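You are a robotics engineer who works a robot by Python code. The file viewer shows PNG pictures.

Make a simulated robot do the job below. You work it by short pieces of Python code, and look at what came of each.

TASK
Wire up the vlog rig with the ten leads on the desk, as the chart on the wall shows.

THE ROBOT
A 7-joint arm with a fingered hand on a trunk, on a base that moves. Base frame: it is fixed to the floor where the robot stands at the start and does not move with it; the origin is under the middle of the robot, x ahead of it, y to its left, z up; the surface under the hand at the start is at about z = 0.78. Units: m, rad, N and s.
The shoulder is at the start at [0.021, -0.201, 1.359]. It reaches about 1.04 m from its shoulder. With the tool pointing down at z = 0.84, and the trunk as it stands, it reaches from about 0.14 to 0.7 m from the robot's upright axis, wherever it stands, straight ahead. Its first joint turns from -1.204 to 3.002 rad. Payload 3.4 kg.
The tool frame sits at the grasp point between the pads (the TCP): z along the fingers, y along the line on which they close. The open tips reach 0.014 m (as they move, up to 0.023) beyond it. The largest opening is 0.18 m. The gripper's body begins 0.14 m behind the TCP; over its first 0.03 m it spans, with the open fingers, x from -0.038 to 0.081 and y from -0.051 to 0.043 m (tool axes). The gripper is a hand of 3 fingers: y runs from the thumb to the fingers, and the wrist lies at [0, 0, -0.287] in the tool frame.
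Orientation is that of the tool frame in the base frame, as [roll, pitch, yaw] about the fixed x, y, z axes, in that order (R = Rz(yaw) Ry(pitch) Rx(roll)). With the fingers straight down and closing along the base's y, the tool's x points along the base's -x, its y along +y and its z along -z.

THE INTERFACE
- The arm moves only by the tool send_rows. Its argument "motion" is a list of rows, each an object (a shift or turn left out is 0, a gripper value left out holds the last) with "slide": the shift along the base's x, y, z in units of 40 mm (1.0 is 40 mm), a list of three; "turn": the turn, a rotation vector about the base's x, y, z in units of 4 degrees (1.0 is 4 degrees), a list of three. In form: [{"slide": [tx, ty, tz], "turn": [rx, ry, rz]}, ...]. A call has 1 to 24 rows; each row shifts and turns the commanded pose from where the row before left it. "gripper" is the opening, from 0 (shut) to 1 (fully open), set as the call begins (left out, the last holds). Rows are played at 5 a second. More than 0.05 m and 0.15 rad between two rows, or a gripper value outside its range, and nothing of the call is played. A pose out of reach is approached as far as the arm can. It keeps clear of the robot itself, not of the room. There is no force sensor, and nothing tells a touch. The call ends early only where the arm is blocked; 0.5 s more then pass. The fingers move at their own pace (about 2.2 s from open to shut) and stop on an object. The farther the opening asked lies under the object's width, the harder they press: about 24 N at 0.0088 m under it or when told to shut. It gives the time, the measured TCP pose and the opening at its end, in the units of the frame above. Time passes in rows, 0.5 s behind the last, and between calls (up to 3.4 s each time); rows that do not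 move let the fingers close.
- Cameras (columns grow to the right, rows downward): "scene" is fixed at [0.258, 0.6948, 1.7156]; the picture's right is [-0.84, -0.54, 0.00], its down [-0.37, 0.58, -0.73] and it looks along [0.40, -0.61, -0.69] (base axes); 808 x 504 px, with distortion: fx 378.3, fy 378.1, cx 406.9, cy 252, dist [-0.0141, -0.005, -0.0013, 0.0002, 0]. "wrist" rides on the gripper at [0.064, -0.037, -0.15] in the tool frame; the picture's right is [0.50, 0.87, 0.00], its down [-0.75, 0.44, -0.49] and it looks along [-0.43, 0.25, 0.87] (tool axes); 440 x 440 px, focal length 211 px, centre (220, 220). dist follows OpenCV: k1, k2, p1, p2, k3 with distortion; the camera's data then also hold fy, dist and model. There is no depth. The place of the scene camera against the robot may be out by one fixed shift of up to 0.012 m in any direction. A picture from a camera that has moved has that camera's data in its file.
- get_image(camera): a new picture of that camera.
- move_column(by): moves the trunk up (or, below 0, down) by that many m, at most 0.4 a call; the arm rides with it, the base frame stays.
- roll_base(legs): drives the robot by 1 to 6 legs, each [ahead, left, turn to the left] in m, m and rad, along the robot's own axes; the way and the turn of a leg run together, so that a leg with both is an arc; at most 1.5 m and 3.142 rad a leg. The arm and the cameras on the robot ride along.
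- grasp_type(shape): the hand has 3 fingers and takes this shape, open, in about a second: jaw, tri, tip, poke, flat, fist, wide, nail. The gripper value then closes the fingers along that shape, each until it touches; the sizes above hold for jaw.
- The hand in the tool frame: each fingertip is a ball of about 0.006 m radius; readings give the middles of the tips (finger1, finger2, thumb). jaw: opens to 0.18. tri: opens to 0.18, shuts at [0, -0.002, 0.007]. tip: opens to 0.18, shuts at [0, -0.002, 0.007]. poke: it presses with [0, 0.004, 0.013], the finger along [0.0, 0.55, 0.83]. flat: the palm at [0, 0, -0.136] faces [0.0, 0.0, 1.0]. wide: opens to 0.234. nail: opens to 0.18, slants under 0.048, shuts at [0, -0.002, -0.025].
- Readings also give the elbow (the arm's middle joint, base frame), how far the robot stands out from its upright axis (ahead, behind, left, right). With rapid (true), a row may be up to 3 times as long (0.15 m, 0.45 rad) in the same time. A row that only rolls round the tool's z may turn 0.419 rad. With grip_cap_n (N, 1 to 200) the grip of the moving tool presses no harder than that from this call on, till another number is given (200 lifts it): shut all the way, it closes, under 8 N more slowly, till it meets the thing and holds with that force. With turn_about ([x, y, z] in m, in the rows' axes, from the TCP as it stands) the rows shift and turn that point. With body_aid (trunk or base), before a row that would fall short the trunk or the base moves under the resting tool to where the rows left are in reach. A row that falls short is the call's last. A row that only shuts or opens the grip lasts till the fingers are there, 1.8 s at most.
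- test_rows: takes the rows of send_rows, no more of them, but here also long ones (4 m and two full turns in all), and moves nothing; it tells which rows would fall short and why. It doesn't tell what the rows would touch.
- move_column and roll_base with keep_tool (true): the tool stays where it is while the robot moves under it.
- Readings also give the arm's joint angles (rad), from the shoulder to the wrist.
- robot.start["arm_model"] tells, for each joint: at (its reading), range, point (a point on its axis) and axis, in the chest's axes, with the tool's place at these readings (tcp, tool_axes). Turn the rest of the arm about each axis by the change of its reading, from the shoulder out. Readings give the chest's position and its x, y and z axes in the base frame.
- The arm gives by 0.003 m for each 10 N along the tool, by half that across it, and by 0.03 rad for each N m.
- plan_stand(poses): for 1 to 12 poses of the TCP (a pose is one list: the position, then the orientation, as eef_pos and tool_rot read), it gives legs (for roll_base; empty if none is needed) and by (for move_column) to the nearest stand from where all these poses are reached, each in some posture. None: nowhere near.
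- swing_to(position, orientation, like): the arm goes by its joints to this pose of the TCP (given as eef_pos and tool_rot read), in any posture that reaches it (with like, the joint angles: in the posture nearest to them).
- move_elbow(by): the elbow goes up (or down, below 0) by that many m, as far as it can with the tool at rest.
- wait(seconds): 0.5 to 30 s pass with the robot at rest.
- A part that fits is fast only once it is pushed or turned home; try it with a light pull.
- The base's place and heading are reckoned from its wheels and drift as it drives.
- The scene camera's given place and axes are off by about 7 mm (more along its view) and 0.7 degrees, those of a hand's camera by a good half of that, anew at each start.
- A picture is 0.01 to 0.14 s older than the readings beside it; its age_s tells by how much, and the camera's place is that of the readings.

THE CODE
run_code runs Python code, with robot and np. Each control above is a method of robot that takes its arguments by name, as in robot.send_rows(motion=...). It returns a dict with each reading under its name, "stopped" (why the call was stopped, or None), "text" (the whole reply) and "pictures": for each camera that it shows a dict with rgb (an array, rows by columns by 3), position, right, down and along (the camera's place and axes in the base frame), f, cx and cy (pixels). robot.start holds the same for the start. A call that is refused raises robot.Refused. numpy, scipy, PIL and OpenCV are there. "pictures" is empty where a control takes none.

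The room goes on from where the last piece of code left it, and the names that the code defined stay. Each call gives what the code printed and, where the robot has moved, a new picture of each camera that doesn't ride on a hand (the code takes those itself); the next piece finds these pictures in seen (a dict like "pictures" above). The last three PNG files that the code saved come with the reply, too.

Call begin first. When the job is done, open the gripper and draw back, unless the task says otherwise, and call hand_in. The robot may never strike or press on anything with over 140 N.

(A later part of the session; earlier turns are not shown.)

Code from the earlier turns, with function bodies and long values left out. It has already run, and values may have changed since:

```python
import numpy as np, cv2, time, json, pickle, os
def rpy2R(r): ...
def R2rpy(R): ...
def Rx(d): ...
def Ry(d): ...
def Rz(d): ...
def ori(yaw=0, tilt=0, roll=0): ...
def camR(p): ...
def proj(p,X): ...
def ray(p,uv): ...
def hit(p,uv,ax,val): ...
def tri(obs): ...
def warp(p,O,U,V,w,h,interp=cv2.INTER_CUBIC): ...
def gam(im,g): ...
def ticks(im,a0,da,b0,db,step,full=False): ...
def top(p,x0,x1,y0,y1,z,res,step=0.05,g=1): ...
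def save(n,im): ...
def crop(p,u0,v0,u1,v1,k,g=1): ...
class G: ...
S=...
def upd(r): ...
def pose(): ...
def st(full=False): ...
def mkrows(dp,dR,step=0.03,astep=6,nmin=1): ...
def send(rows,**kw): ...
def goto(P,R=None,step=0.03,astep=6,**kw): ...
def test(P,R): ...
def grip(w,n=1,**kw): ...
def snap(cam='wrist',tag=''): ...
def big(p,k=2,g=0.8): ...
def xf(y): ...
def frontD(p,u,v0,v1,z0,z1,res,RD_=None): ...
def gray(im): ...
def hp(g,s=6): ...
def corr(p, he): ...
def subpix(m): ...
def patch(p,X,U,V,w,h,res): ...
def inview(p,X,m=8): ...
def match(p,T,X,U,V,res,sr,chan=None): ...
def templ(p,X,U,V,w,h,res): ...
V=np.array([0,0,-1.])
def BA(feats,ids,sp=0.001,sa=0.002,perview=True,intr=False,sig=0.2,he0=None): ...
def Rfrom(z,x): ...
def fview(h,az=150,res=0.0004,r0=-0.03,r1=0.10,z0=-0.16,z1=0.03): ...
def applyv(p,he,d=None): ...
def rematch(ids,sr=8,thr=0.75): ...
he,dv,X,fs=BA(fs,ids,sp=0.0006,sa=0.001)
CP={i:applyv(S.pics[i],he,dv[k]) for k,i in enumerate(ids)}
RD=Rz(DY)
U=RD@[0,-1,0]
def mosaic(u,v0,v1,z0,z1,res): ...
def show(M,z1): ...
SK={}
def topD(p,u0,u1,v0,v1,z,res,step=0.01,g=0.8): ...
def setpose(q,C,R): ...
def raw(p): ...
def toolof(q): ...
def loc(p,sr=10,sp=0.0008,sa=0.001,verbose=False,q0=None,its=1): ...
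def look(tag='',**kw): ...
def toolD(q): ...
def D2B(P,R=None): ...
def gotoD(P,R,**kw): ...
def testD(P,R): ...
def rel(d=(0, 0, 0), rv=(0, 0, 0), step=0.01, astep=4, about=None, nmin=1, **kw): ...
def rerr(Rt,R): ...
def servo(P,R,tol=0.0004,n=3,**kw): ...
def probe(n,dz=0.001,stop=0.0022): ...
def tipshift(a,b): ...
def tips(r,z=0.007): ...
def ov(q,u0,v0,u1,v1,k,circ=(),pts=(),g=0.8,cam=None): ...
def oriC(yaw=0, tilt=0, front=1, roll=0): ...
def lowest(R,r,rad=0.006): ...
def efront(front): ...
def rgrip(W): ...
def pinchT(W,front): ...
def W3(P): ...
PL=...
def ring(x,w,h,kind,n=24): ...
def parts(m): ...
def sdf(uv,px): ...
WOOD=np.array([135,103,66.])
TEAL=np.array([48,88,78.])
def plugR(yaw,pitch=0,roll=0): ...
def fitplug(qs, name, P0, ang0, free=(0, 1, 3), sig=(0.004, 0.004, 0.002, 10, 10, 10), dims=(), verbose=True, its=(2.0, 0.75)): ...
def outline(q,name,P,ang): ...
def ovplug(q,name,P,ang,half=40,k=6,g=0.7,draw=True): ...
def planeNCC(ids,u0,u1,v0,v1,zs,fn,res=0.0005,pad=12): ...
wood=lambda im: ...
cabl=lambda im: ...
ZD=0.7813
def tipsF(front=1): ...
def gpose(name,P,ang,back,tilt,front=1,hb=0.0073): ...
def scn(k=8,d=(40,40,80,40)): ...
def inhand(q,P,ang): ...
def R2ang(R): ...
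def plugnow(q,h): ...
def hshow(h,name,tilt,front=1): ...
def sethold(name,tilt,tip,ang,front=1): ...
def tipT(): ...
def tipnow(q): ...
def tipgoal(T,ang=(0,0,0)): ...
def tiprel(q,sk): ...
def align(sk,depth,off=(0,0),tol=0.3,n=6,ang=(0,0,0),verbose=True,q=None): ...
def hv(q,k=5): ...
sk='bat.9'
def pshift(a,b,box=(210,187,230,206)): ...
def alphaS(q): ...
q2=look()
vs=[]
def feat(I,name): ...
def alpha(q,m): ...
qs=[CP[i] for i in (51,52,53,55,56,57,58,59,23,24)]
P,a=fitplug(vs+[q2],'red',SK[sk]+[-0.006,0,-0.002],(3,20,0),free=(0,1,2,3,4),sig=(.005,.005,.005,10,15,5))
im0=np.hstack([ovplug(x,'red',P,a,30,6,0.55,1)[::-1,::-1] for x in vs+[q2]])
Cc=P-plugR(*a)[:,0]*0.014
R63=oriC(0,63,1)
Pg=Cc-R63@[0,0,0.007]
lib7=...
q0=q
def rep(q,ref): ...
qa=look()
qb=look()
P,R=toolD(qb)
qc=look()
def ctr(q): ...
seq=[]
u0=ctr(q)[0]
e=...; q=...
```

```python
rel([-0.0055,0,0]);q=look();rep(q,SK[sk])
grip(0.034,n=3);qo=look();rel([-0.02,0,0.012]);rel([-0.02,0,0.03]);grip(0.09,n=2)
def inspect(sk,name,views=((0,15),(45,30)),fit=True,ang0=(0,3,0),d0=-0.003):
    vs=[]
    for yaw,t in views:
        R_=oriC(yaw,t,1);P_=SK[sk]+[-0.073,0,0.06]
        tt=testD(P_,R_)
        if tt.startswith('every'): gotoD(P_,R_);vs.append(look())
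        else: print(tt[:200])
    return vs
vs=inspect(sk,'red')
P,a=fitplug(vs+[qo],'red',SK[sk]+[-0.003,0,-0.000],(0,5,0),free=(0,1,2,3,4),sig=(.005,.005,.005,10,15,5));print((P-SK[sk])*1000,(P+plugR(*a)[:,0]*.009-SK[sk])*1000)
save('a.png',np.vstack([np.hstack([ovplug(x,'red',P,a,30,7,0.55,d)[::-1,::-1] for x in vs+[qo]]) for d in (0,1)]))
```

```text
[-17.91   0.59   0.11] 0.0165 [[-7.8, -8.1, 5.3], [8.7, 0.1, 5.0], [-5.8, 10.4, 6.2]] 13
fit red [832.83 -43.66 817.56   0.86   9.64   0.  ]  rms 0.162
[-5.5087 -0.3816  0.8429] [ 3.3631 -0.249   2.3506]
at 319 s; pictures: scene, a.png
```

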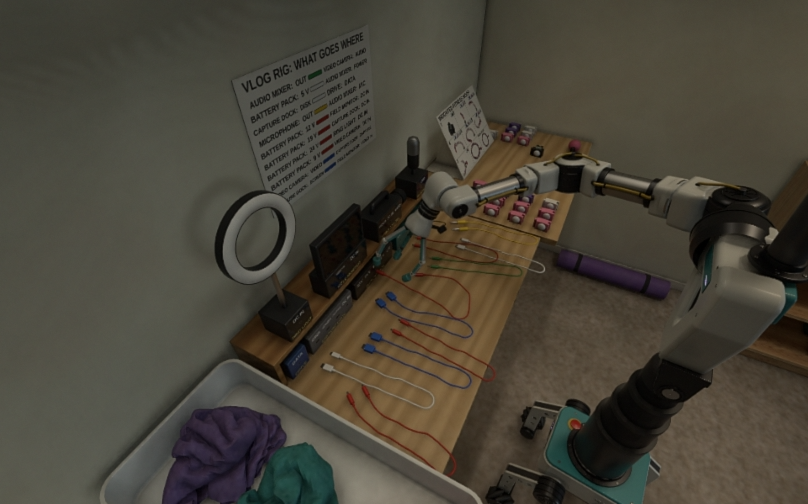

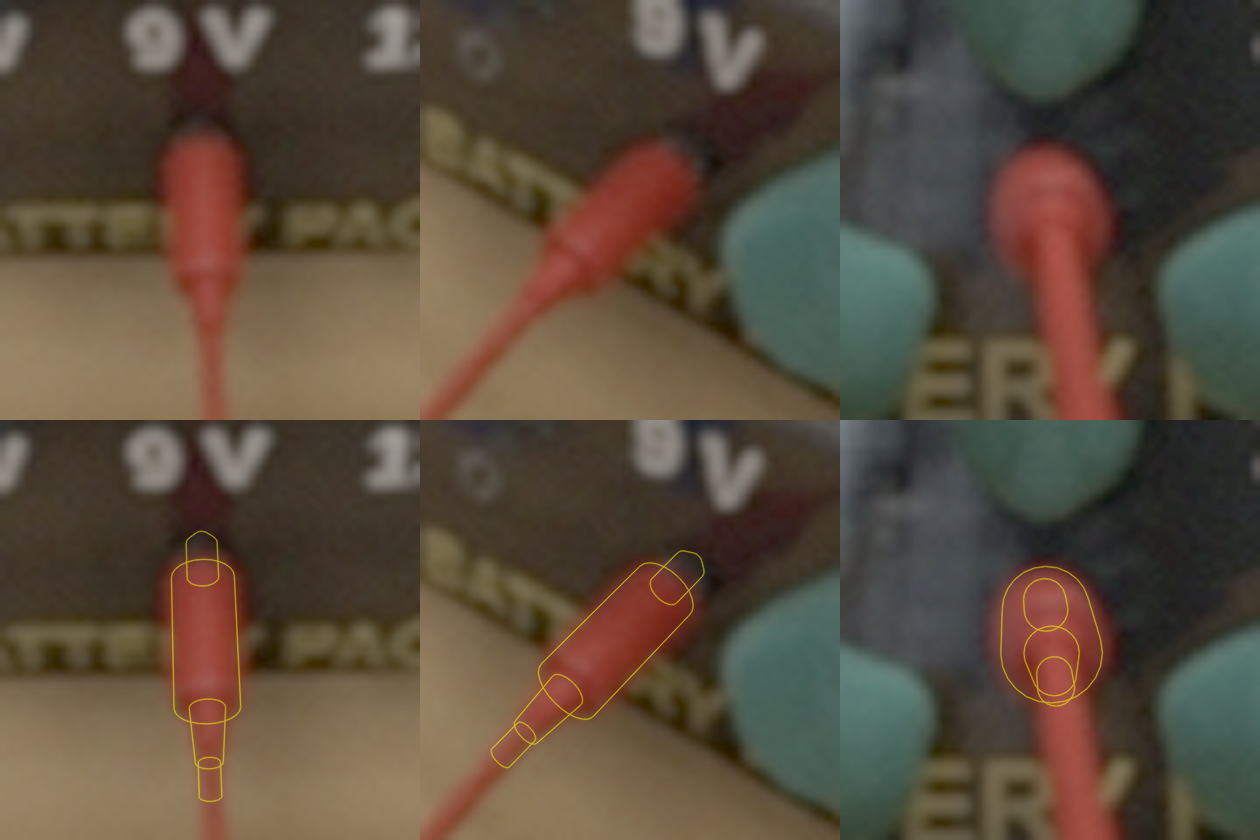

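```python
def pinpt(q,r):
    P,R=toolD(q);return P+R@(-0.5*r*efront(1)+[0,0,0.007])
def pinpose(X,r,tilt,yaw=0):
    R=oriC(yaw,tilt,1);return np.array(X)-R@(-0.5*r*efront(1)+[0,0,0.007]),R
grip(0.026,n=2,grip_cap_n=5)
rp=0.010
Pg,Rg=pinpose(SK[sk]+[-0.041,0,-0.003],rp,58)
gotoD(Pg+[-0.02,0,0.04],Rg);q=servo(Pg+[0,0,0.003],Rg,n=2);q=servo(Pg,Rg,n=2);s0=q
grip(0.008,n=3);q=look();seq=[s0,q]
def rep2(q,r=rp): print(((pinpt(q,r)-SK[sk])*1000).round(2),S.r['width'],tipsF(),q['n'])
rep2(q);u0=(pinpt(q,rp)-SK[sk])[0]*1000
for k in range(1,9):
    e=(pinpt(q,rp)-SK[sk])*1000;zt=np.interp(e[0],[-41,-36,-31],[-3,-2,0])
    rel([0.002,-e[1]/2000,(zt-e[2])/2000]);q=look();seq.append(q);print('cmd %.1f'%(u0+2*k),end=' ');rep2(q)
save('a.png',np.vstack([np.hstack([hv(x,4) for x in r]) for r in (seq[:5],seq[5:])]))
```

```text
[-41.25  -0.22  -3.29] 0.0085 [[-4.6, -8.3, 6.3], [6.7, -1.0, 5.9], [-4.1, 7.0, 5.8]] 17
cmd -39.3 [-39.79   0.36  -2.93] 0.0064 [[-4.5, -8.2, 7.1], [6.7, -1.0, 5.9], [-3.9, 7.8, 7.2]] 16
cmd -37.3 [-37.14   0.25  -2.08] 0.0059 [[-5.1, -9.0, 6.9], [9.3, 1.1, 6.4], [-3.9, 7.8, 7.2]] 16
cmd -35.3 [-35.46   0.23  -2.38] 0.006 [[-5.1, -9.0, 6.9], [9.3, 1.1, 6.4], [-3.9, 7.8, 7.2]] 16
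cmd -33.3 [-34.68   0.07  -2.6 ] 0.0059 [[-5.1, -9.0, 6.9], [9.3, 1.1, 6.4], [-3.9, 7.8, 7.2]] 16
cmd -31.3 [-33.9   -0.07  -2.52] 0.0063 [[-6.4, -9.5, 7.0], [9.3, 1.1, 6.4], [-3.9, 7.8, 7.2]] 15
cmd -29.3 [-33.14  -0.03  -2.37] 0.0069 [[-6.7, -8.4, 6.8], [9.3, 1.1, 6.4], [-5.1, 8.5, 6.7]] 15
cmd -27.3 [-30.32   0.75  -0.62] 0.0075 [[-9.2, -9.5, 7.9], [9.3, 1.1, 6.4], [-5.7, 9.7, 7.0]] 15
cmd -25.3 [-25.66  -0.3   -0.65] 0.007 [[-7.3, -11.7, 8.4], [9.3, 1.1, 6.4], [-5.7, 9.7, 7.0]] 15
at 332 s; pictures: scene, a.png
```

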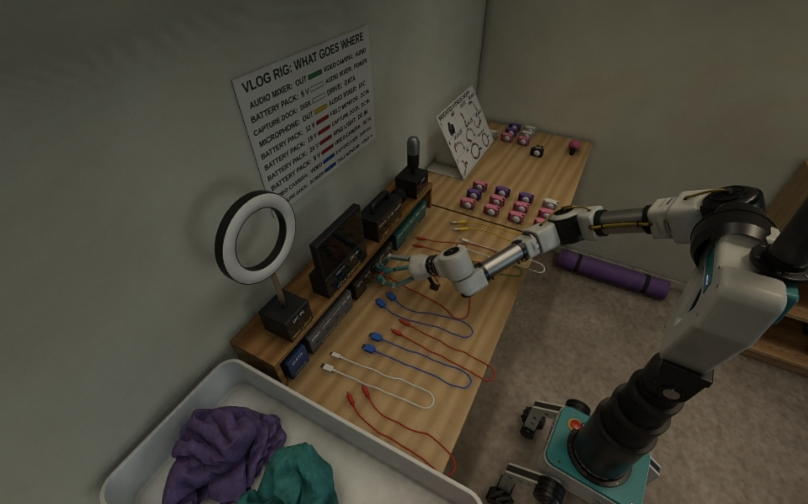

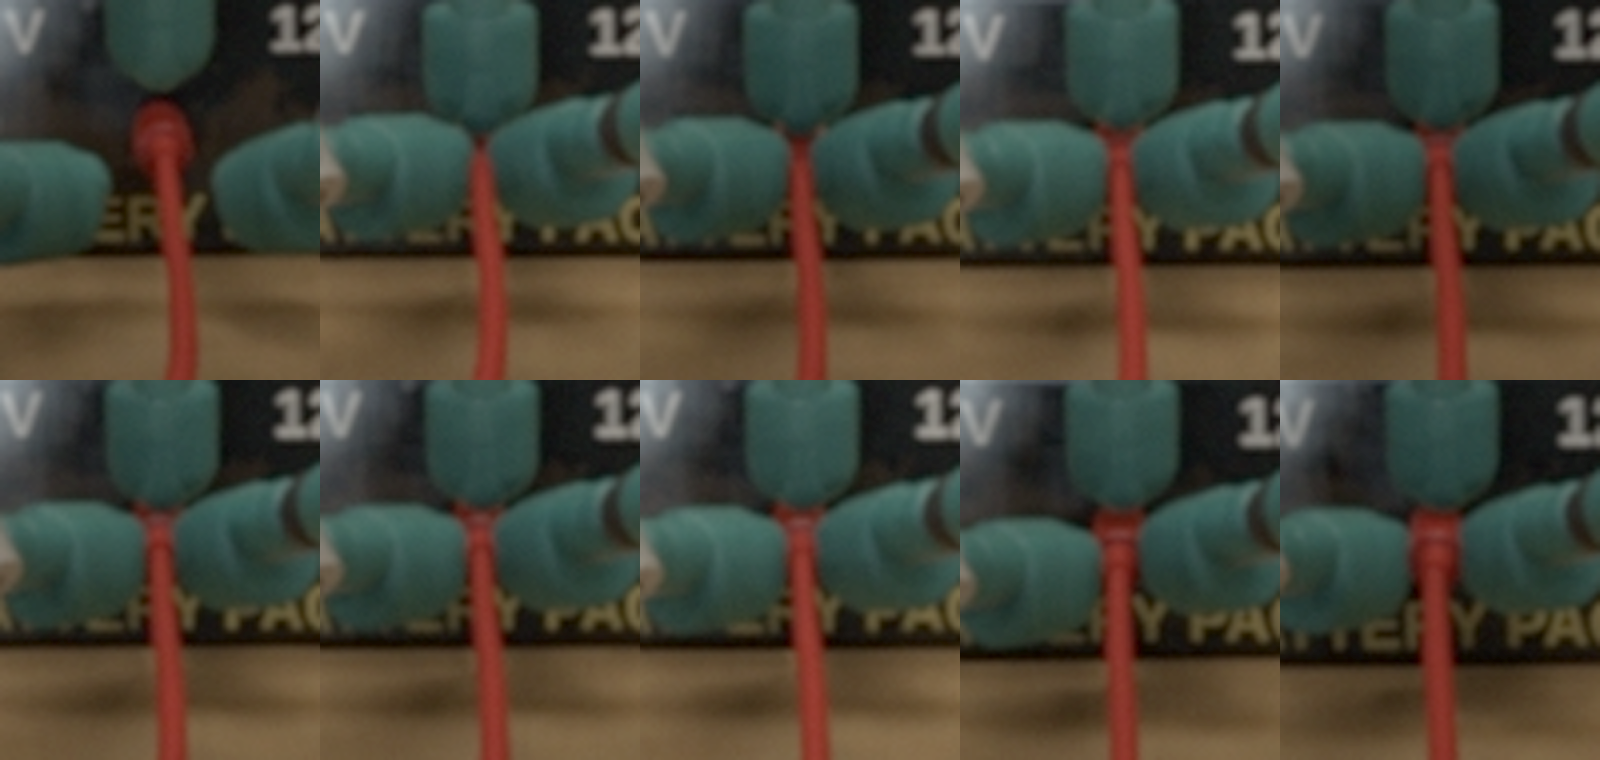

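```python
grip(0.03,n=3);qo=look();rel([-0.02,0,0.012]);rel([-0.025,0,0.03])
def gapview(q,sk,res=0.0001,half=0.012,L=0.055):
    c=SK[sk];im=warp(q,RD@(c+[0.012,half,0]),RD@[0,-res,0],RD@[-res,0,0],int(2*half/res),int(L/res))
    im=np.ascontiguousarray(gam(im,0.55))
    for k in range(0,int(L*1000)-10,5):
        y=int((0.012+k/1000)/res);cv2.line(im,(0,y),(25 if k%10==0 else 12,y),(0,255,255),1)
        if k%10==0: cv2.putText(im,str(k),(27,y+4),0,0.4,(0,255,255),1)
    return im
def topviews(sk,yaws=(70,),du=-0.075,dz=0.06):
    vs=[]
    for yaw in yaws:
        R_=oriC(yaw,0,1);P_=SK[sk]+[du,0,dz]+Rz(yaw)@[0.0,0,0]
        tt=testD(P_,R_)
        if tt.startswith('every'): gotoD(P_,R_);vs.append(look())
        else: print(tt[:200])
    return vs
vs2=inspect(sk,'red',views=((0,15),))+topviews(sk,(60,90))
print([(x['n'],x['sd']) for x in vs2]);st(1)
save('a.png',np.hstack([gapview(x,sk) for x in vs[:1]+vs2]+[cv2.resize(big(vs2[-1]),(550,550))[:549+1]]))
```

```text
would fall short: row 8 (row 8: the arm is stretched; short by 0.001 m and 0.14 rad; the last pose is in reach with the trunk moved by -0.05 m; with body_aid the robot looks for a place from which the
would fall short: row 11, 12 (row 11: the arm is stretched; short by 0.001 m and 0.07 rad; the last pose is in reach with the trunk moved by -0.05 m; with body_aid the robot looks for a place from whi
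[(23, array([0.    , 0.0001, 0.0001]))]
t 339.0 pos [0.7664, 0.0295, 0.8784] rot [3.006, 0.229, 2.7] w 0.0291 jaw
 tips [[0.0188, 0.011, 0.007], [-0.0185, 0.0108, 0.0068], [-0.0001, -0.0216, 0.0073]] 
 q [1.344, 0.112, -1.286, 1.14, 1.005, -1.501, -0.18] elbow [0.4117, -0.2138, 1.1214] trunk [-0.324, 0.218] base [-0.0028, 0.0006, -0.003] chest [0.0206, -0.0012, 1.2187]
at 339 s; pictures: scene, a.png
```

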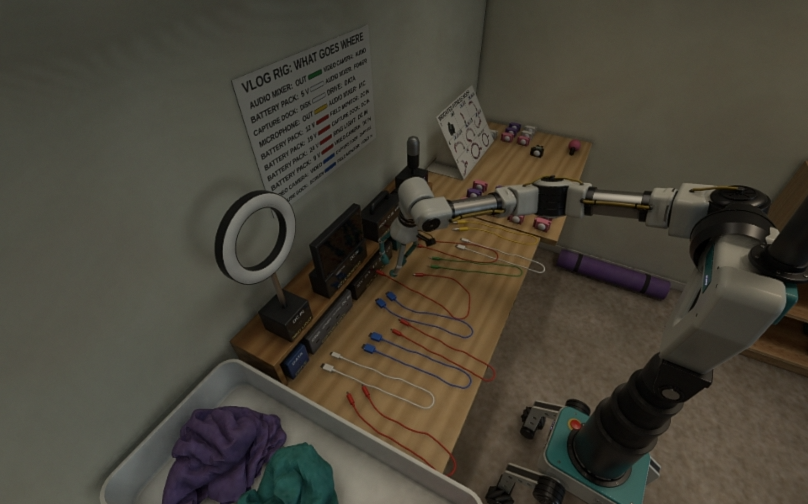

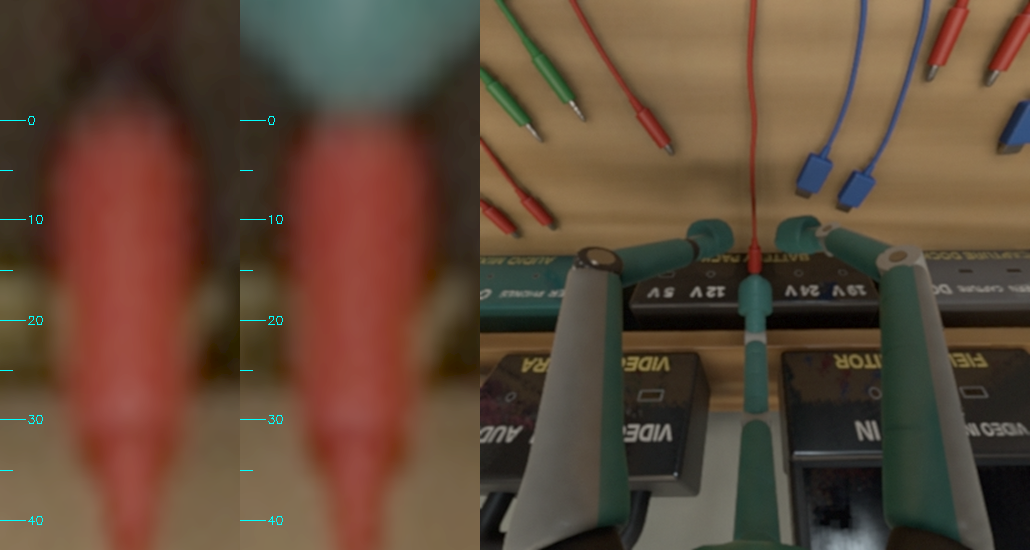

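```python
def devshift(qs,devs=None):
    out={}
    for f in fs:
        if devs and f['dev'] not in devs: continue
        obs=[]
        for q in qs:
            if not inview(q,f['X']): continue
            m=match(q,f['T'],f['X'],U,V,0.0005,12)
            if m and m[1]>0.8: obs.append((q,m[0]))
        if len(obs)>=2:
            d=np.array([ray(q,uv) for q,uv in obs])
            if (d@d.T).min()<0.95: out.setdefault(f['dev'],[]).append(RD.T@(tri(obs)[0]-f['X'])*1000)
    for k,v in out.items(): print(k,len(v),np.median(v,0).round(2))
devshift([vs2[0],qo,vs[1],s0])
# enlarged sockets from the survey
tiles=[]
for k in ('bat.19','bat.24','bat.9','bat.12','dock.DC','mon.DC','cam.DC','ring.DC','mic.OUT','mix.MIC','mix.OUT','cam.AUDIO'):
    c=SK[k];M=mosaic(c[0],c[1]-0.008,c[1]+0.008,c[2]-0.008,c[2]+0.008,0.0001).astype(float);M=(M-M.min())/(M.max()-M.min())*255;tiles.append(M.astype(np.uint8))
t2=[]
for k in ('bat.5','dock.DISK','dock.SCREEN','dock.CAPTURE','mon.VIDEO','cam.VIDEO','mix.POWER','drive.DATA'):
    c=SK[k];M=mosaic(c[0],c[1]-0.012,c[1]+0.012,c[2]-0.008,c[2]+0.008,0.0001).astype(float);M=(M-M.min())/(M.max()-M.min())*255;t2.append(M.astype(np.uint8))
save('a.png',np.vstack([np.hstack(tiles),np.hstack(t2)]))
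```

```text
mixer 1 [ 0.17  0.   -0.07]
cam 2 [-0.08  0.06 -0.02]
bat 4 [-0.18  0.08  0.17]
mon 2 [ 0.09  0.03 -0.02]
dock 2 [-0.13 -0.03  0.01]
at 339 s; pictures: a.png
```

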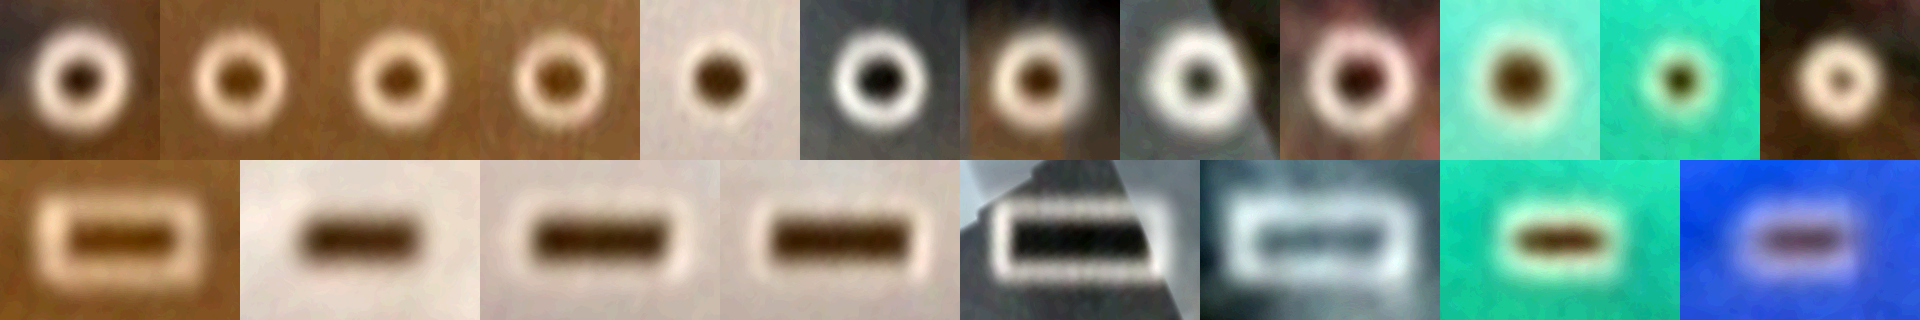

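```python
grip(0.032,n=2)
R66=oriC(0,65,1);Pg=SK[sk]+[-0.0195,0,-0.0015]-R66@[0,0,0.007]
gotoD(Pg+[-0.04,0,0.04],R66);gotoD(Pg+[-0.02,0,0.012],R66);q=servo(Pg+[0,0,0.002],R66,n=2);q=servo(Pg,R66,n=3);s0=q;rep(q,SK[sk])
grip(0.016,n=3,grip_cap_n=5);grip(0.0,n=4,grip_cap_n=24);q=look();rep(q,SK[sk])
for k in range(2):
    e=ctr(q);rel([0,-e[1]/1000,(0.8-e[2])/1000]);q=look();rep(q,SK[sk])
seq=[q];u0=ctr(q)[0]
for k in range(1,8):
    e=ctr(q);rel([0.0017,-e[1]/2000,(0.8-e[2])/2000]);q=look();seq.append(q);print('cmd %.1f'%(u0+1.7*k),pshift(seq[0],q,(208,192,232,218)),end=' ');rep(q,SK[sk])
save('a.png',np.vstack([np.hstack([hv(x,4) for x in r]) for r in ([s0]+seq[:3],seq[4:])]))
```

```text
[-19.63  -0.11  -1.41] 0.0298 [[-12.2, -19.9, 6.5], [21.5, 0.1, 7.6], [-10.7, 18.8, 7.3]] 12
[-19.17   0.19   0.53] 0.0105 [[-4.5, -9.2, 7.0], [10.5, 0.0, 5.9], [-3.5, 6.2, 4.2]] 13
[-19.19   0.14   0.52] 0.0105 [[-4.5, -9.2, 7.0], [10.5, 0.0, 5.9], [-3.5, 6.2, 4.2]] 13
[-19.2    0.03   0.52] 0.0105 [[-4.5, -9.2, 7.0], [10.5, 0.0, 5.9], [-3.5, 6.2, 4.2]] 13
cmd -17.5 [-0.05 -0.09  1.  ] [-19.08   0.02   0.57] 0.0105 [[-4.5, -9.2, 7.0], [10.5, 0.0, 5.9], [-3.5, 6.2, 4.2]] 13
cmd -15.8 [-0.04 -0.12  1.  ] [-18.72   0.06   0.85] 0.011 [[-4.5, -9.2, 7.0], [10.5, 0.0, 5.9], [-3.5, 6.2, 4.2]] 13
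cmd -14.1 [-0.75 -0.73  0.99] [-18.05   0.04   0.95] 0.0111 [[-5.6, -9.0, 7.0], [10.5, -0.8, 6.5], [-3.5, 6.2, 4.2]] 13
cmd -12.4 [-0.48 -1.12  0.99] [-17.39  -0.07   0.97] 0.0113 [[-5.6, -9.0, 7.0], [10.5, -0.8, 6.5], [-3.5, 6.2, 4.2]] 12
cmd -10.7 [-0.43 -1.26  0.99] [-16.26  -0.08   1.11] 0.0114 [[-6.6, -8.7, 6.5], [8.9, -1.9, 6.4], [-3.5, 6.2, 4.2]] 12
cmd -9.0 [-0.44 -1.16  0.99] [-14.2   -0.1    0.88] 0.0115 [[-5.5, -8.7, 6.7], [10.4, -0.1, 5.2], [-3.5, 6.2, 4.2]] 13
cmd -7.3 [-0.68 -0.95  0.99] [-12.62  -0.31   0.79] 0.0115 [[-5.5, -8.7, 6.7], [10.4, -0.1, 5.2], [-4.3, 6.9, 4.8]] 12
at 353 s; pictures: scene, a.png
```

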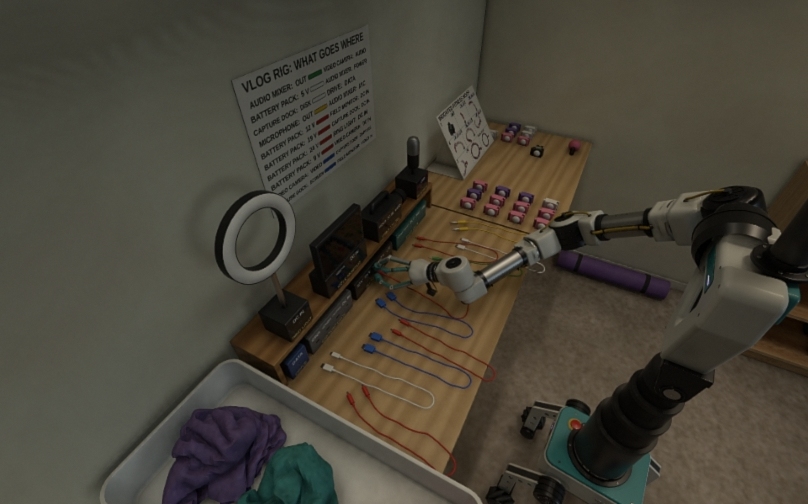

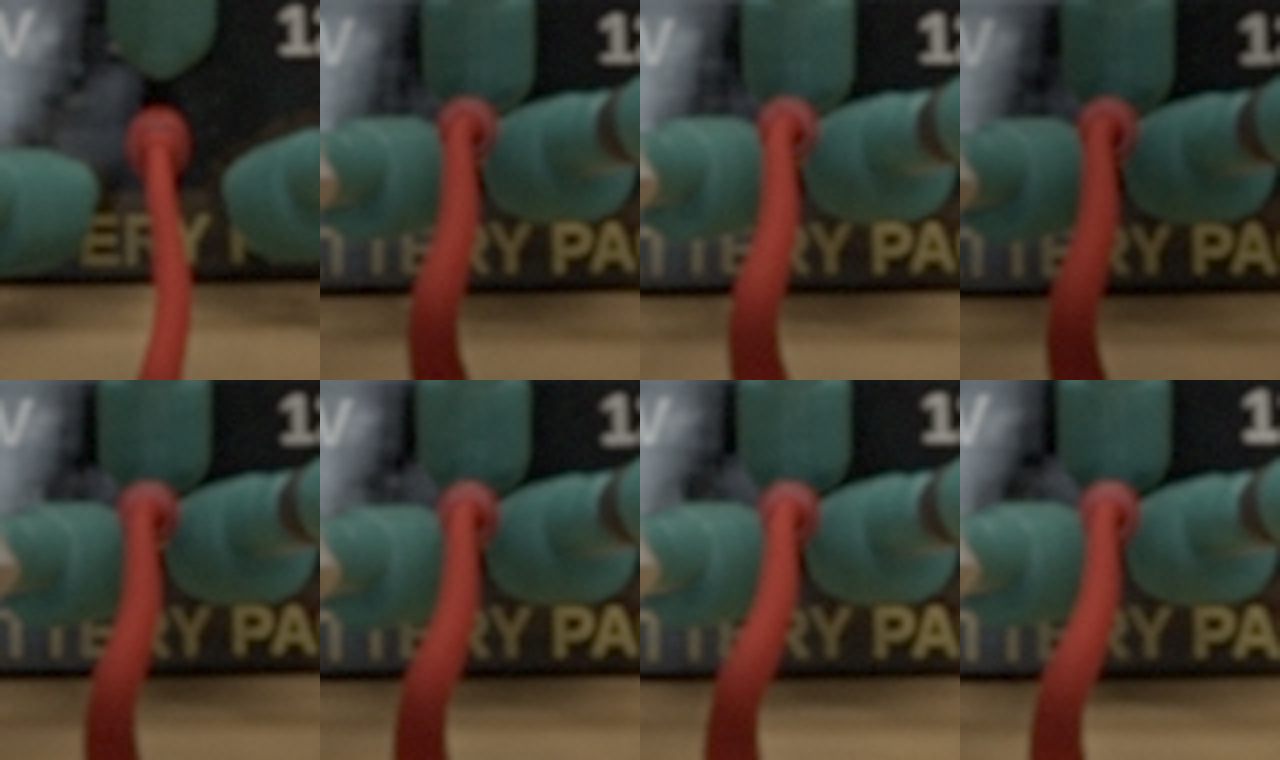

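```python
rel([-0.005,0,0]);q=look();rep(q,SK[sk])
grip(0.03,n=3);qo=look();rel([-0.02,0,0.012]);rel([-0.025,0,0.03]);grip(0.06,n=2)
vs3=inspect(sk,'red',views=((0,15),(45,30)))
save('a.png',np.hstack([gapview(x,sk) for x in (vs[0],vs3[0],vs[1],vs3[1])]+[cv2.resize(hv(qo),(463,550))]))
```

```text
[-13.34  -0.34   0.55] 0.0111 [[-5.5, -8.7, 6.7], [10.4, -0.1, 5.2], [-4.3, 6.9, 4.8]] 12
at 365 s; pictures: scene, a.png
```

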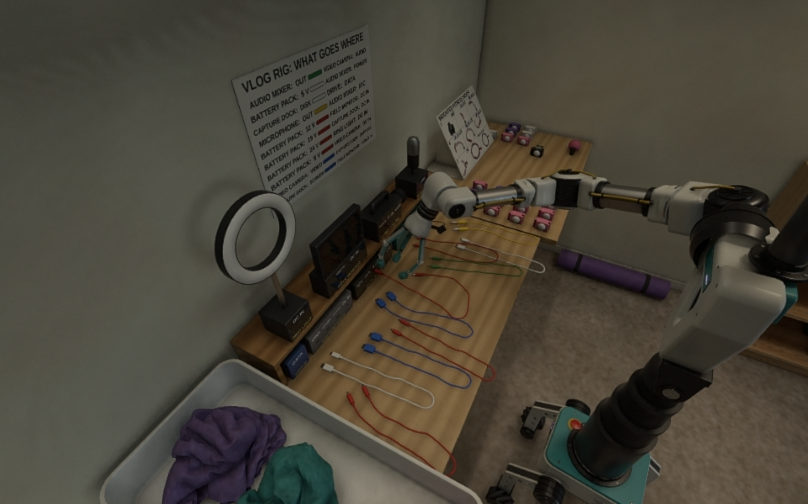

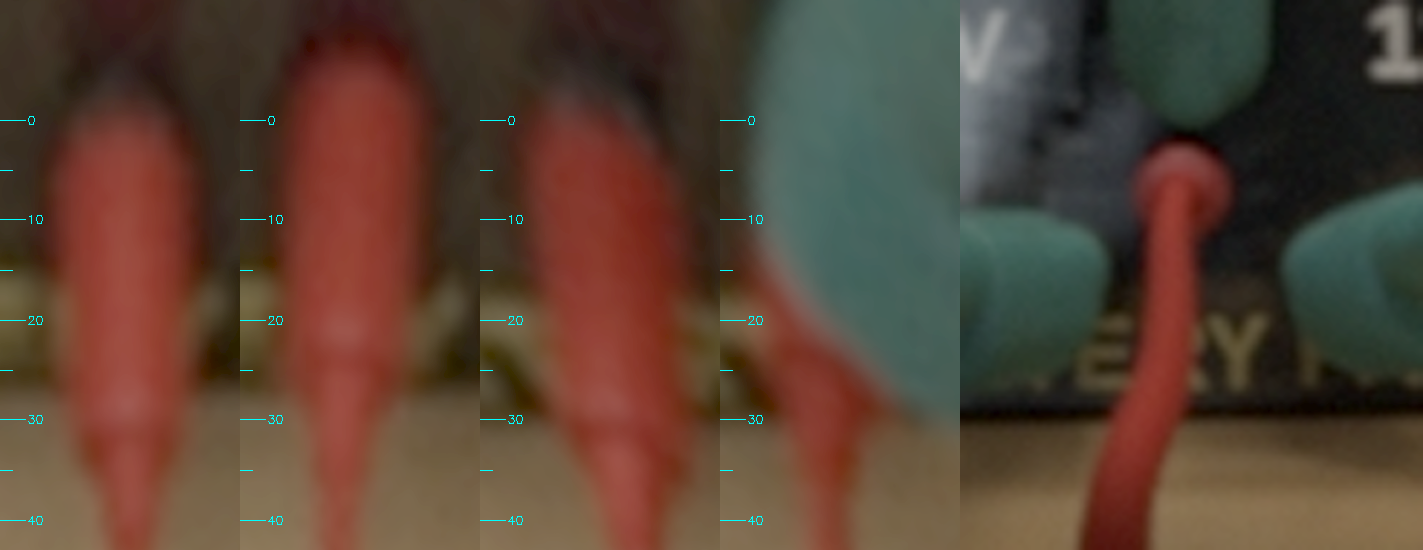

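```python
def edgeprof(q,u,v0,v1,z0,z1):
    im=frontD(q,u,v0,v1,z0,z1,0.0002).astype(float);return im.mean(1)
rows=[]
for i in (22,23,24,25,51,52,55,56,21):
    q=CP[i];pr=edgeprof(q,0.840,-0.065,-0.045,0.865,0.915);g=np.gradient(cv2.GaussianBlur(np.log(pr[:,0])[:,None],(0,0),2)[:,0])
    C=RD.T@q['position'];k=np.argmin(g[100:]);zb=0.915-(100+k)*0.0002
    print(i,C,'lower edge z %.4f'%zb,'slope %.3f'%((C[2]-zb)/(0.84-C[0])))
    rows.append(ticks(gam(frontD(q,0.840,-0.075,-0.035,0.845,0.925,0.0002),0.6),-0.035,-0.0002,0.925,-0.0002,0.01))
save('a.png',np.hstack(rows))
def deskmap(q=None):
    sc=snap('scene');return sc
grip(0.12,n=2);gotoD([0.66,-0.16,0.95],oriC(0,5,1));m1=look()
save('b.png',topD(m1,0.45,0.86,-0.46,0.12,ZD+0.004,0.0005,0.05))
```

```text
22 [ 0.5736 -0.1167  1.019 ] lower edge z 0.8798 slope 0.522
23 [ 0.5677 -0.1402  0.916 ] lower edge z 0.8738 slope 0.155
24 [ 0.5741 -0.0041  0.924 ] lower edge z 0.8796 slope 0.167
25 [ 0.5746 -0.0305  1.0164] lower edge z 0.8798 slope 0.515
51 [ 0.5854 -0.1237  1.0197] lower edge z 0.8804 slope 0.547
52 [ 0.5842 -0.0637  1.0229] lower edge z 0.8806 slope 0.556
55 [0.5571 0.0238 0.9686] lower edge z 0.8796 slope 0.315
56 [ 0.5511 -0.0909  0.9686] lower edge z 0.8796 slope 0.308
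21 [ 0.5694 -0.1972  0.9233] lower edge z 0.8790 slope 0.164
at 368 s; pictures: scene, a.png, b.png
```

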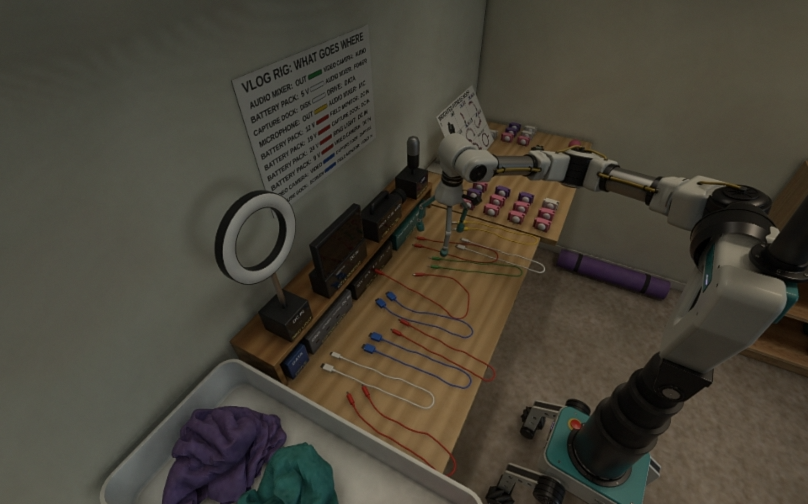

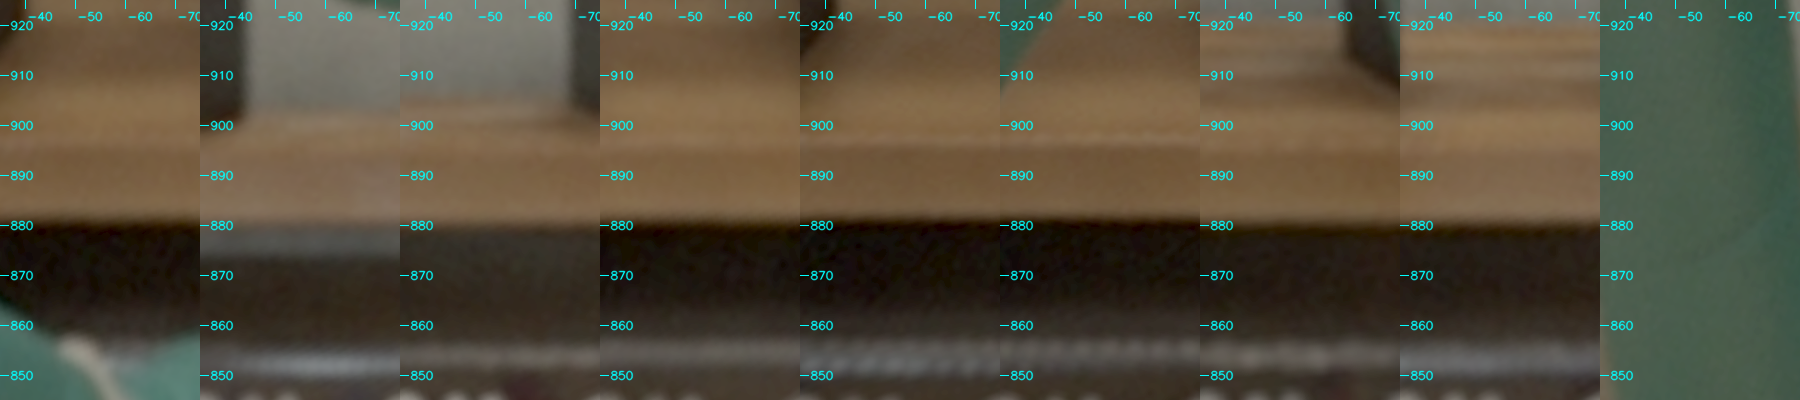

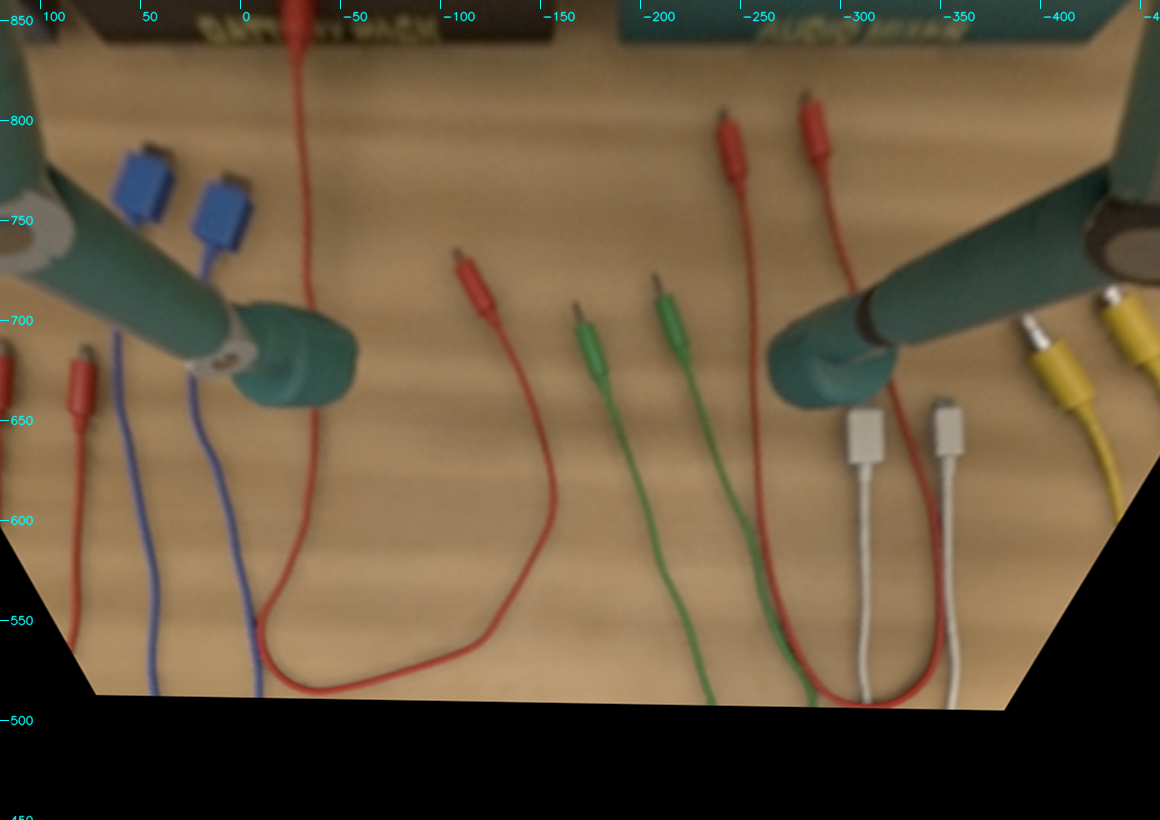

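```python
lib8=r'''
def alphaC(q,m):
    I=q['rgb'].astype(float);fg=np.array(m['col'],float)
    c=np.array([I[...,0]-I[...,1],I[...,1]-I[...,2]])/(I.sum(2)+6);c=np.moveaxis(c,0,-1)
    ch=lambda v:np.array([v[0]-v[1],v[1]-v[2]])/v.sum()
    f,w,t=ch(fg),ch(WOOD),ch(TEAL)
    a=((c-w)@(f-w))/((f-w)@(f-w));off=np.linalg.norm(c-w-np.clip(a,0,1.2)[...,None]*(f-w),axis=-1)
    k=np.clip(fg.sum()/WOOD.sum(),0.8,1.3);a=np.clip(a,0,1);a=a/(a+k*(1-a))
    teal=np.linalg.norm(c-t,axis=-1)<0.075
    teal=cv2.morphologyEx(teal.astype(np.uint8),cv2.MORPH_OPEN,np.ones((3,3)))
    teal=cv2.dilate(teal,np.ones((3,3)))>0
    return a,(~teal)*np.exp(-(off/0.09)**2)
def okD(P,R):
    t=testD(P,R)
    if not t.startswith('every'): print('REACH',np.round(P,3),t[:260]);return False
    return True
def goD(P,R,**kw):
    assert okD(P,R);return gotoD(P,R,**kw)
def nowD():
    P,R=pose();return RD.T@(S.W[0]@P+S.W[1]),RD.T@S.W[0]@R
def hover(name,P0,yaw0,back=0.008,tilt=54,zsafe=None):
    # look at the plug from above, then stand 14 mm over the grasp pose
    m=PL[name];P0=np.array([P0[0],P0[1],ZD+m['H']/2]);S.name=name;S.tilt=tilt;S.front=1;S.back=back
    grip(m['W']+0.017,n=2,grip_cap_n=5)
    Pg,Rg=gpose(name,P0,(yaw0,0,0),back,tilt)
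    goD(Pg+[0,0,0.075],oriC(yaw0,35,1));q1=look()
    P,a=fitplug([q1],name,P0,(yaw0,0,0),its=(3,1.5,0.75),verbose=False)
    Pg,Rg=gpose(name,P,a,back,tilt);goD(Pg+[0,0,0.03],Rg);q2=look()
    P,a=fitplug([q1,q2],name,P,a,its=(1.0,0.75));S.plug=(P,a);S.hq=[q1,q2]
    return q1,q2
def tipsm(): return np.array(tipsF())
def take(pre=0.003,cap=5,lift=0.02,w1=0.009,w2=0.005,wask=0.0):
    name,tilt,back=S.name,S.tilt,S.back;m=PL[name];P,a=S.plug
    Pg,Rg=gpose(name,P,a,back,tilt);rg=rgrip(m['W']);wg=2*rg-0.012
    q=servo(Pg+[0,0,0.007],Rg,tol=0.0006,n=3);grip(wg+0.0055,n=2)
    q=servo(Pg+[0,0,0.002],Rg,tol=0.0005,n=2);rel([0,0,-pre]);qa=look()
    grip(wg+0.0012,n=3,grip_cap_n=cap);qb=look();print(' touch',((toolD(qb)[0]-Pg)*1000).round(1),S.r['width'],tipsF())
    grip(max(wg-0.006,0),n=4,grip_cap_n=cap);qc=look();print(' shut',((toolD(qc)[0]-Pg)*1000).round(1),S.r['width'],tipsF())
    rel([0,0,lift],step=0.004);qd=look();print(' lifted',S.r['width'],tipsF())
    Pb,ab=fitplug([qb],name,P,a,sig=(.0003,.002,.002,3,3,3),its=(1.0,0.75),verbose=False);hb=inhand(qb,Pb,ab);print(' at touch',hshow(hb,name,tilt))
    S.h=hb;S.tq=[qa,qb,qc,qd]
    Pd,ad=plugnow(qd,hb);Pd,ad=fitplug([qd],name,Pd,ad,free=(0,1,2,3,4),sig=(.0001,.002,.002,4,4,4),its=(1.0,0.75),verbose=False);S.hd=inhand(qd,Pd,ad);print(' lifted  ',hshow(S.hd,name,tilt))
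    return np.hstack([ovplug(qa,name,Pb,ab,28,7,draw=False),ovplug(qb,name,Pb,ab,28,7),ovplug(qc,name,Pb,ab,28,7,draw=False),ovplug(qd,name,Pd,ad,28,7)])[::-1]
'''
open('lib8.py','w').write(lib8);exec(lib8)
PL['red']['L']=0.026;PL['red']['tl']=0.0085
q1,q2=hover('red',(0.729,-0.112),30,back=0.008,tilt=54)
save('a.png',np.hstack([ovplug(x,'red',*S.plug,40,5)[::-1,::-1] for x in (q1,q2)]));st(1)
```

```text
fit red [ 727.3  -111.41  786.8    28.9     0.      0.  ]  rms 0.132
t 373.6 pos [0.7176, -0.0555, 0.8273] rot [2.537, 0.779, 2.964] w 0.0281 jaw
 tips [[0.0177, 0.0096, 0.0065], [-0.0175, 0.0095, 0.0082], [-0.0001, -0.0212, 0.0074]] 
 q [0.819, 0.721, -1.194, 1.812, 0.443, -0.679, -0.398] elbow [0.2584, -0.4352, 1.0013] trunk [-0.324, 0.218] base [-0.0029, 0.0006, -0.003] chest [0.0197, -0.0061, 1.2169]
at 374 s; pictures: scene, a.png
```

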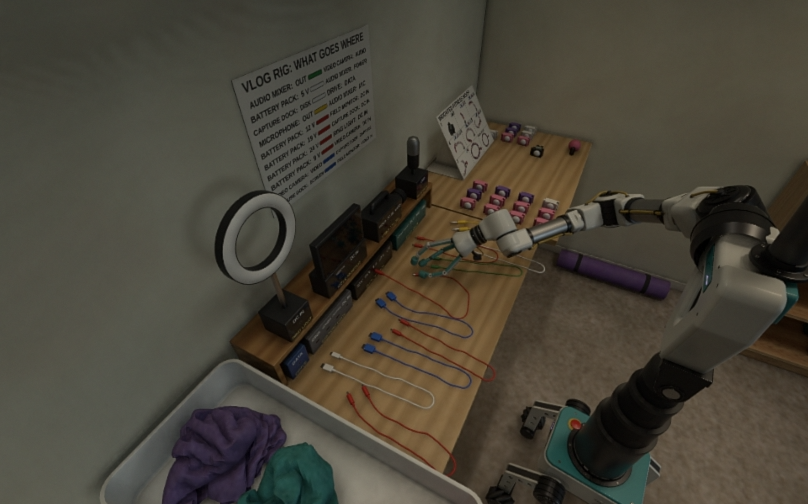

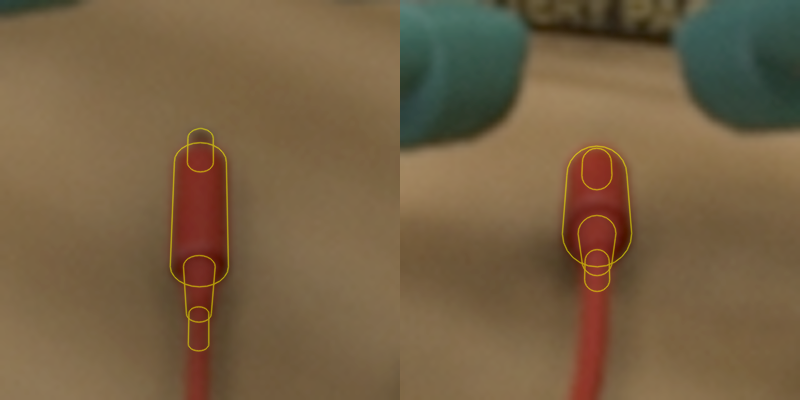

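```python
S.tilt=46
upd(robot.move_elbow(by=0.12));print(S.r['elbow'])
im=take();save('a.png',im)
```

```text
[0.3118, -0.4523, 1.125]
 touch [ 0.6  0.2 -0.3] 0.014 [[-4.8, -10.9, 7.4], [10.1, -1.0, 6.4], [-6.6, 11.9, 7.3]]
 shut [ 0.8  0.1 -1.1] 0.0143 [[-5.0, -10.1, 7.7], [6.1, -0.1, 4.6], [-5.4, 11.2, 6.2]]
 lifted 0.0144 [[-5.7, -10.0, 5.2], [6.6, 0.5, 4.9], [-5.4, 11.2, 6.2]]
 at touch tip [ 25.55  -1.37 -11.11] rear [ -8.93  -0.1  -11.09] ang [-2.11 -0.03  0.12]
 lifted   tip [ 25.8   -0.5  -15.65] rear [ -8.29  -0.4  -10.35] ang [-0.17 -8.84  0.12]
at 384 s; pictures: scene, a.png
```

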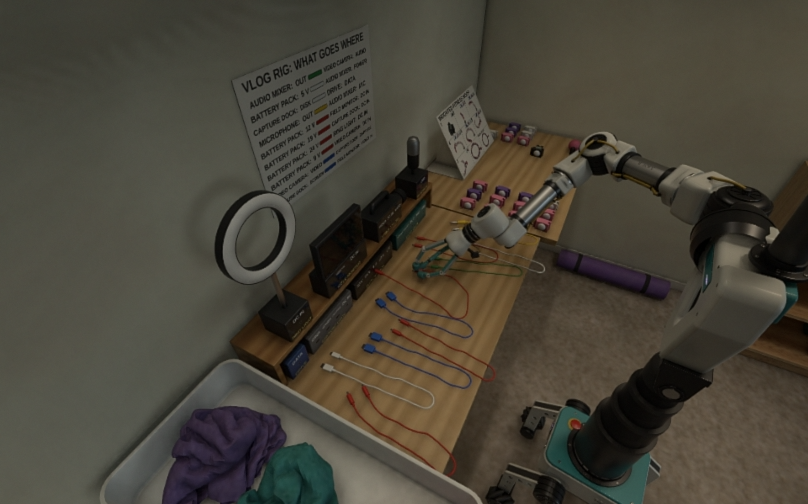

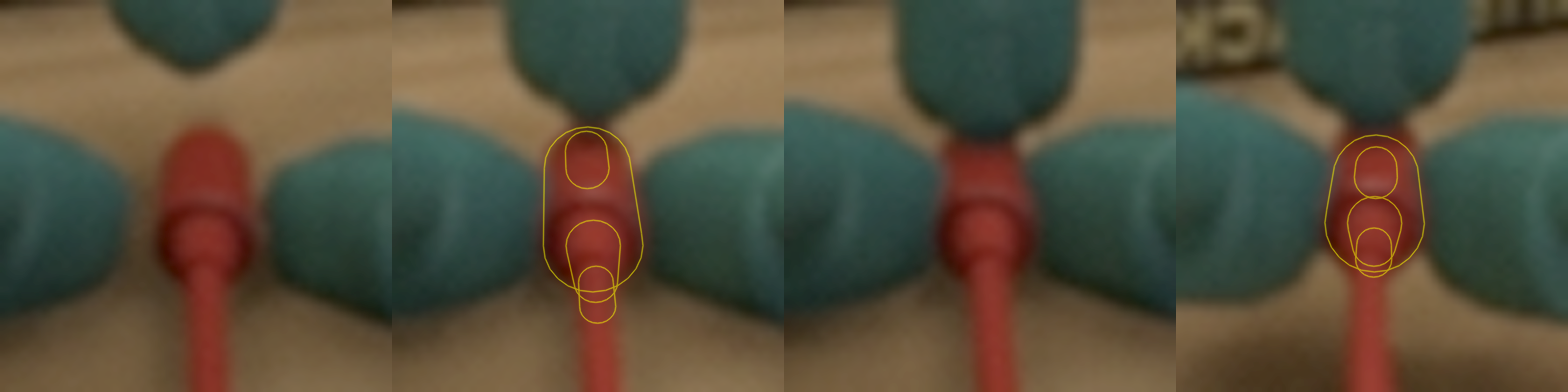

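```python
def hv2(q,k=7): return crop(q,192,168,248,228,k,0.7)[::-1,::-1]
def hvo(q,h=None,k=7):
    h=h or S.h;P,a=plugnow(q,h);im=np.ascontiguousarray(crop(q,192,168,248,228,k,0.7));o=im.copy()
    for L in outline(q,S.name,P,a): cv2.polylines(o,[((proj(q,L)-[192,168]+0.5)*k*16-8).round().astype(np.int32)],False,(255,255,0),1,cv2.LINE_AA,4)
    return cv2.addWeighted(im,0.5,o,0.5,0)[::-1,::-1]
def refit(q,h=None,sig=(.0001,.002,.002,4,4,4),free=(0,1,2,3,4)):
    Pd,ad=plugnow(q,h or S.h);Pd,ad=fitplug([q],S.name,Pd,ad,free=free,sig=sig,its=(1.0,0.75),verbose=False);h=inhand(q,Pd,ad);print(' refit',hshow(h,S.name,S.tilt),'rms %.3f'%S.rms);return h
grip(0.0086,n=4,grip_cap_n=2.5);qe=look();print(S.r['width'],tipsF())
he_=refit(qe)
qa,qb,qc,qd=S.tq
save('a.png',np.vstack([np.hstack([hv2(x) for x in (qb,qc,qd,qe)]),np.hstack([hvo(qb),hvo(qc),hvo(qd,S.hd),hvo(qe,he_)])]))
```

```text
0.0128 [[-5.8, -10.5, 6.8], [8.4, 0.1, 6.7], [-6.2, 11.0, 7.1]]
 refit tip [ 25.34  -1.41 -14.87] rear [ -8.83  -1.09 -10.1 ] ang [-0.54 -7.93  0.12] rms 0.168
at 385 s; pictures: scene, a.png
```

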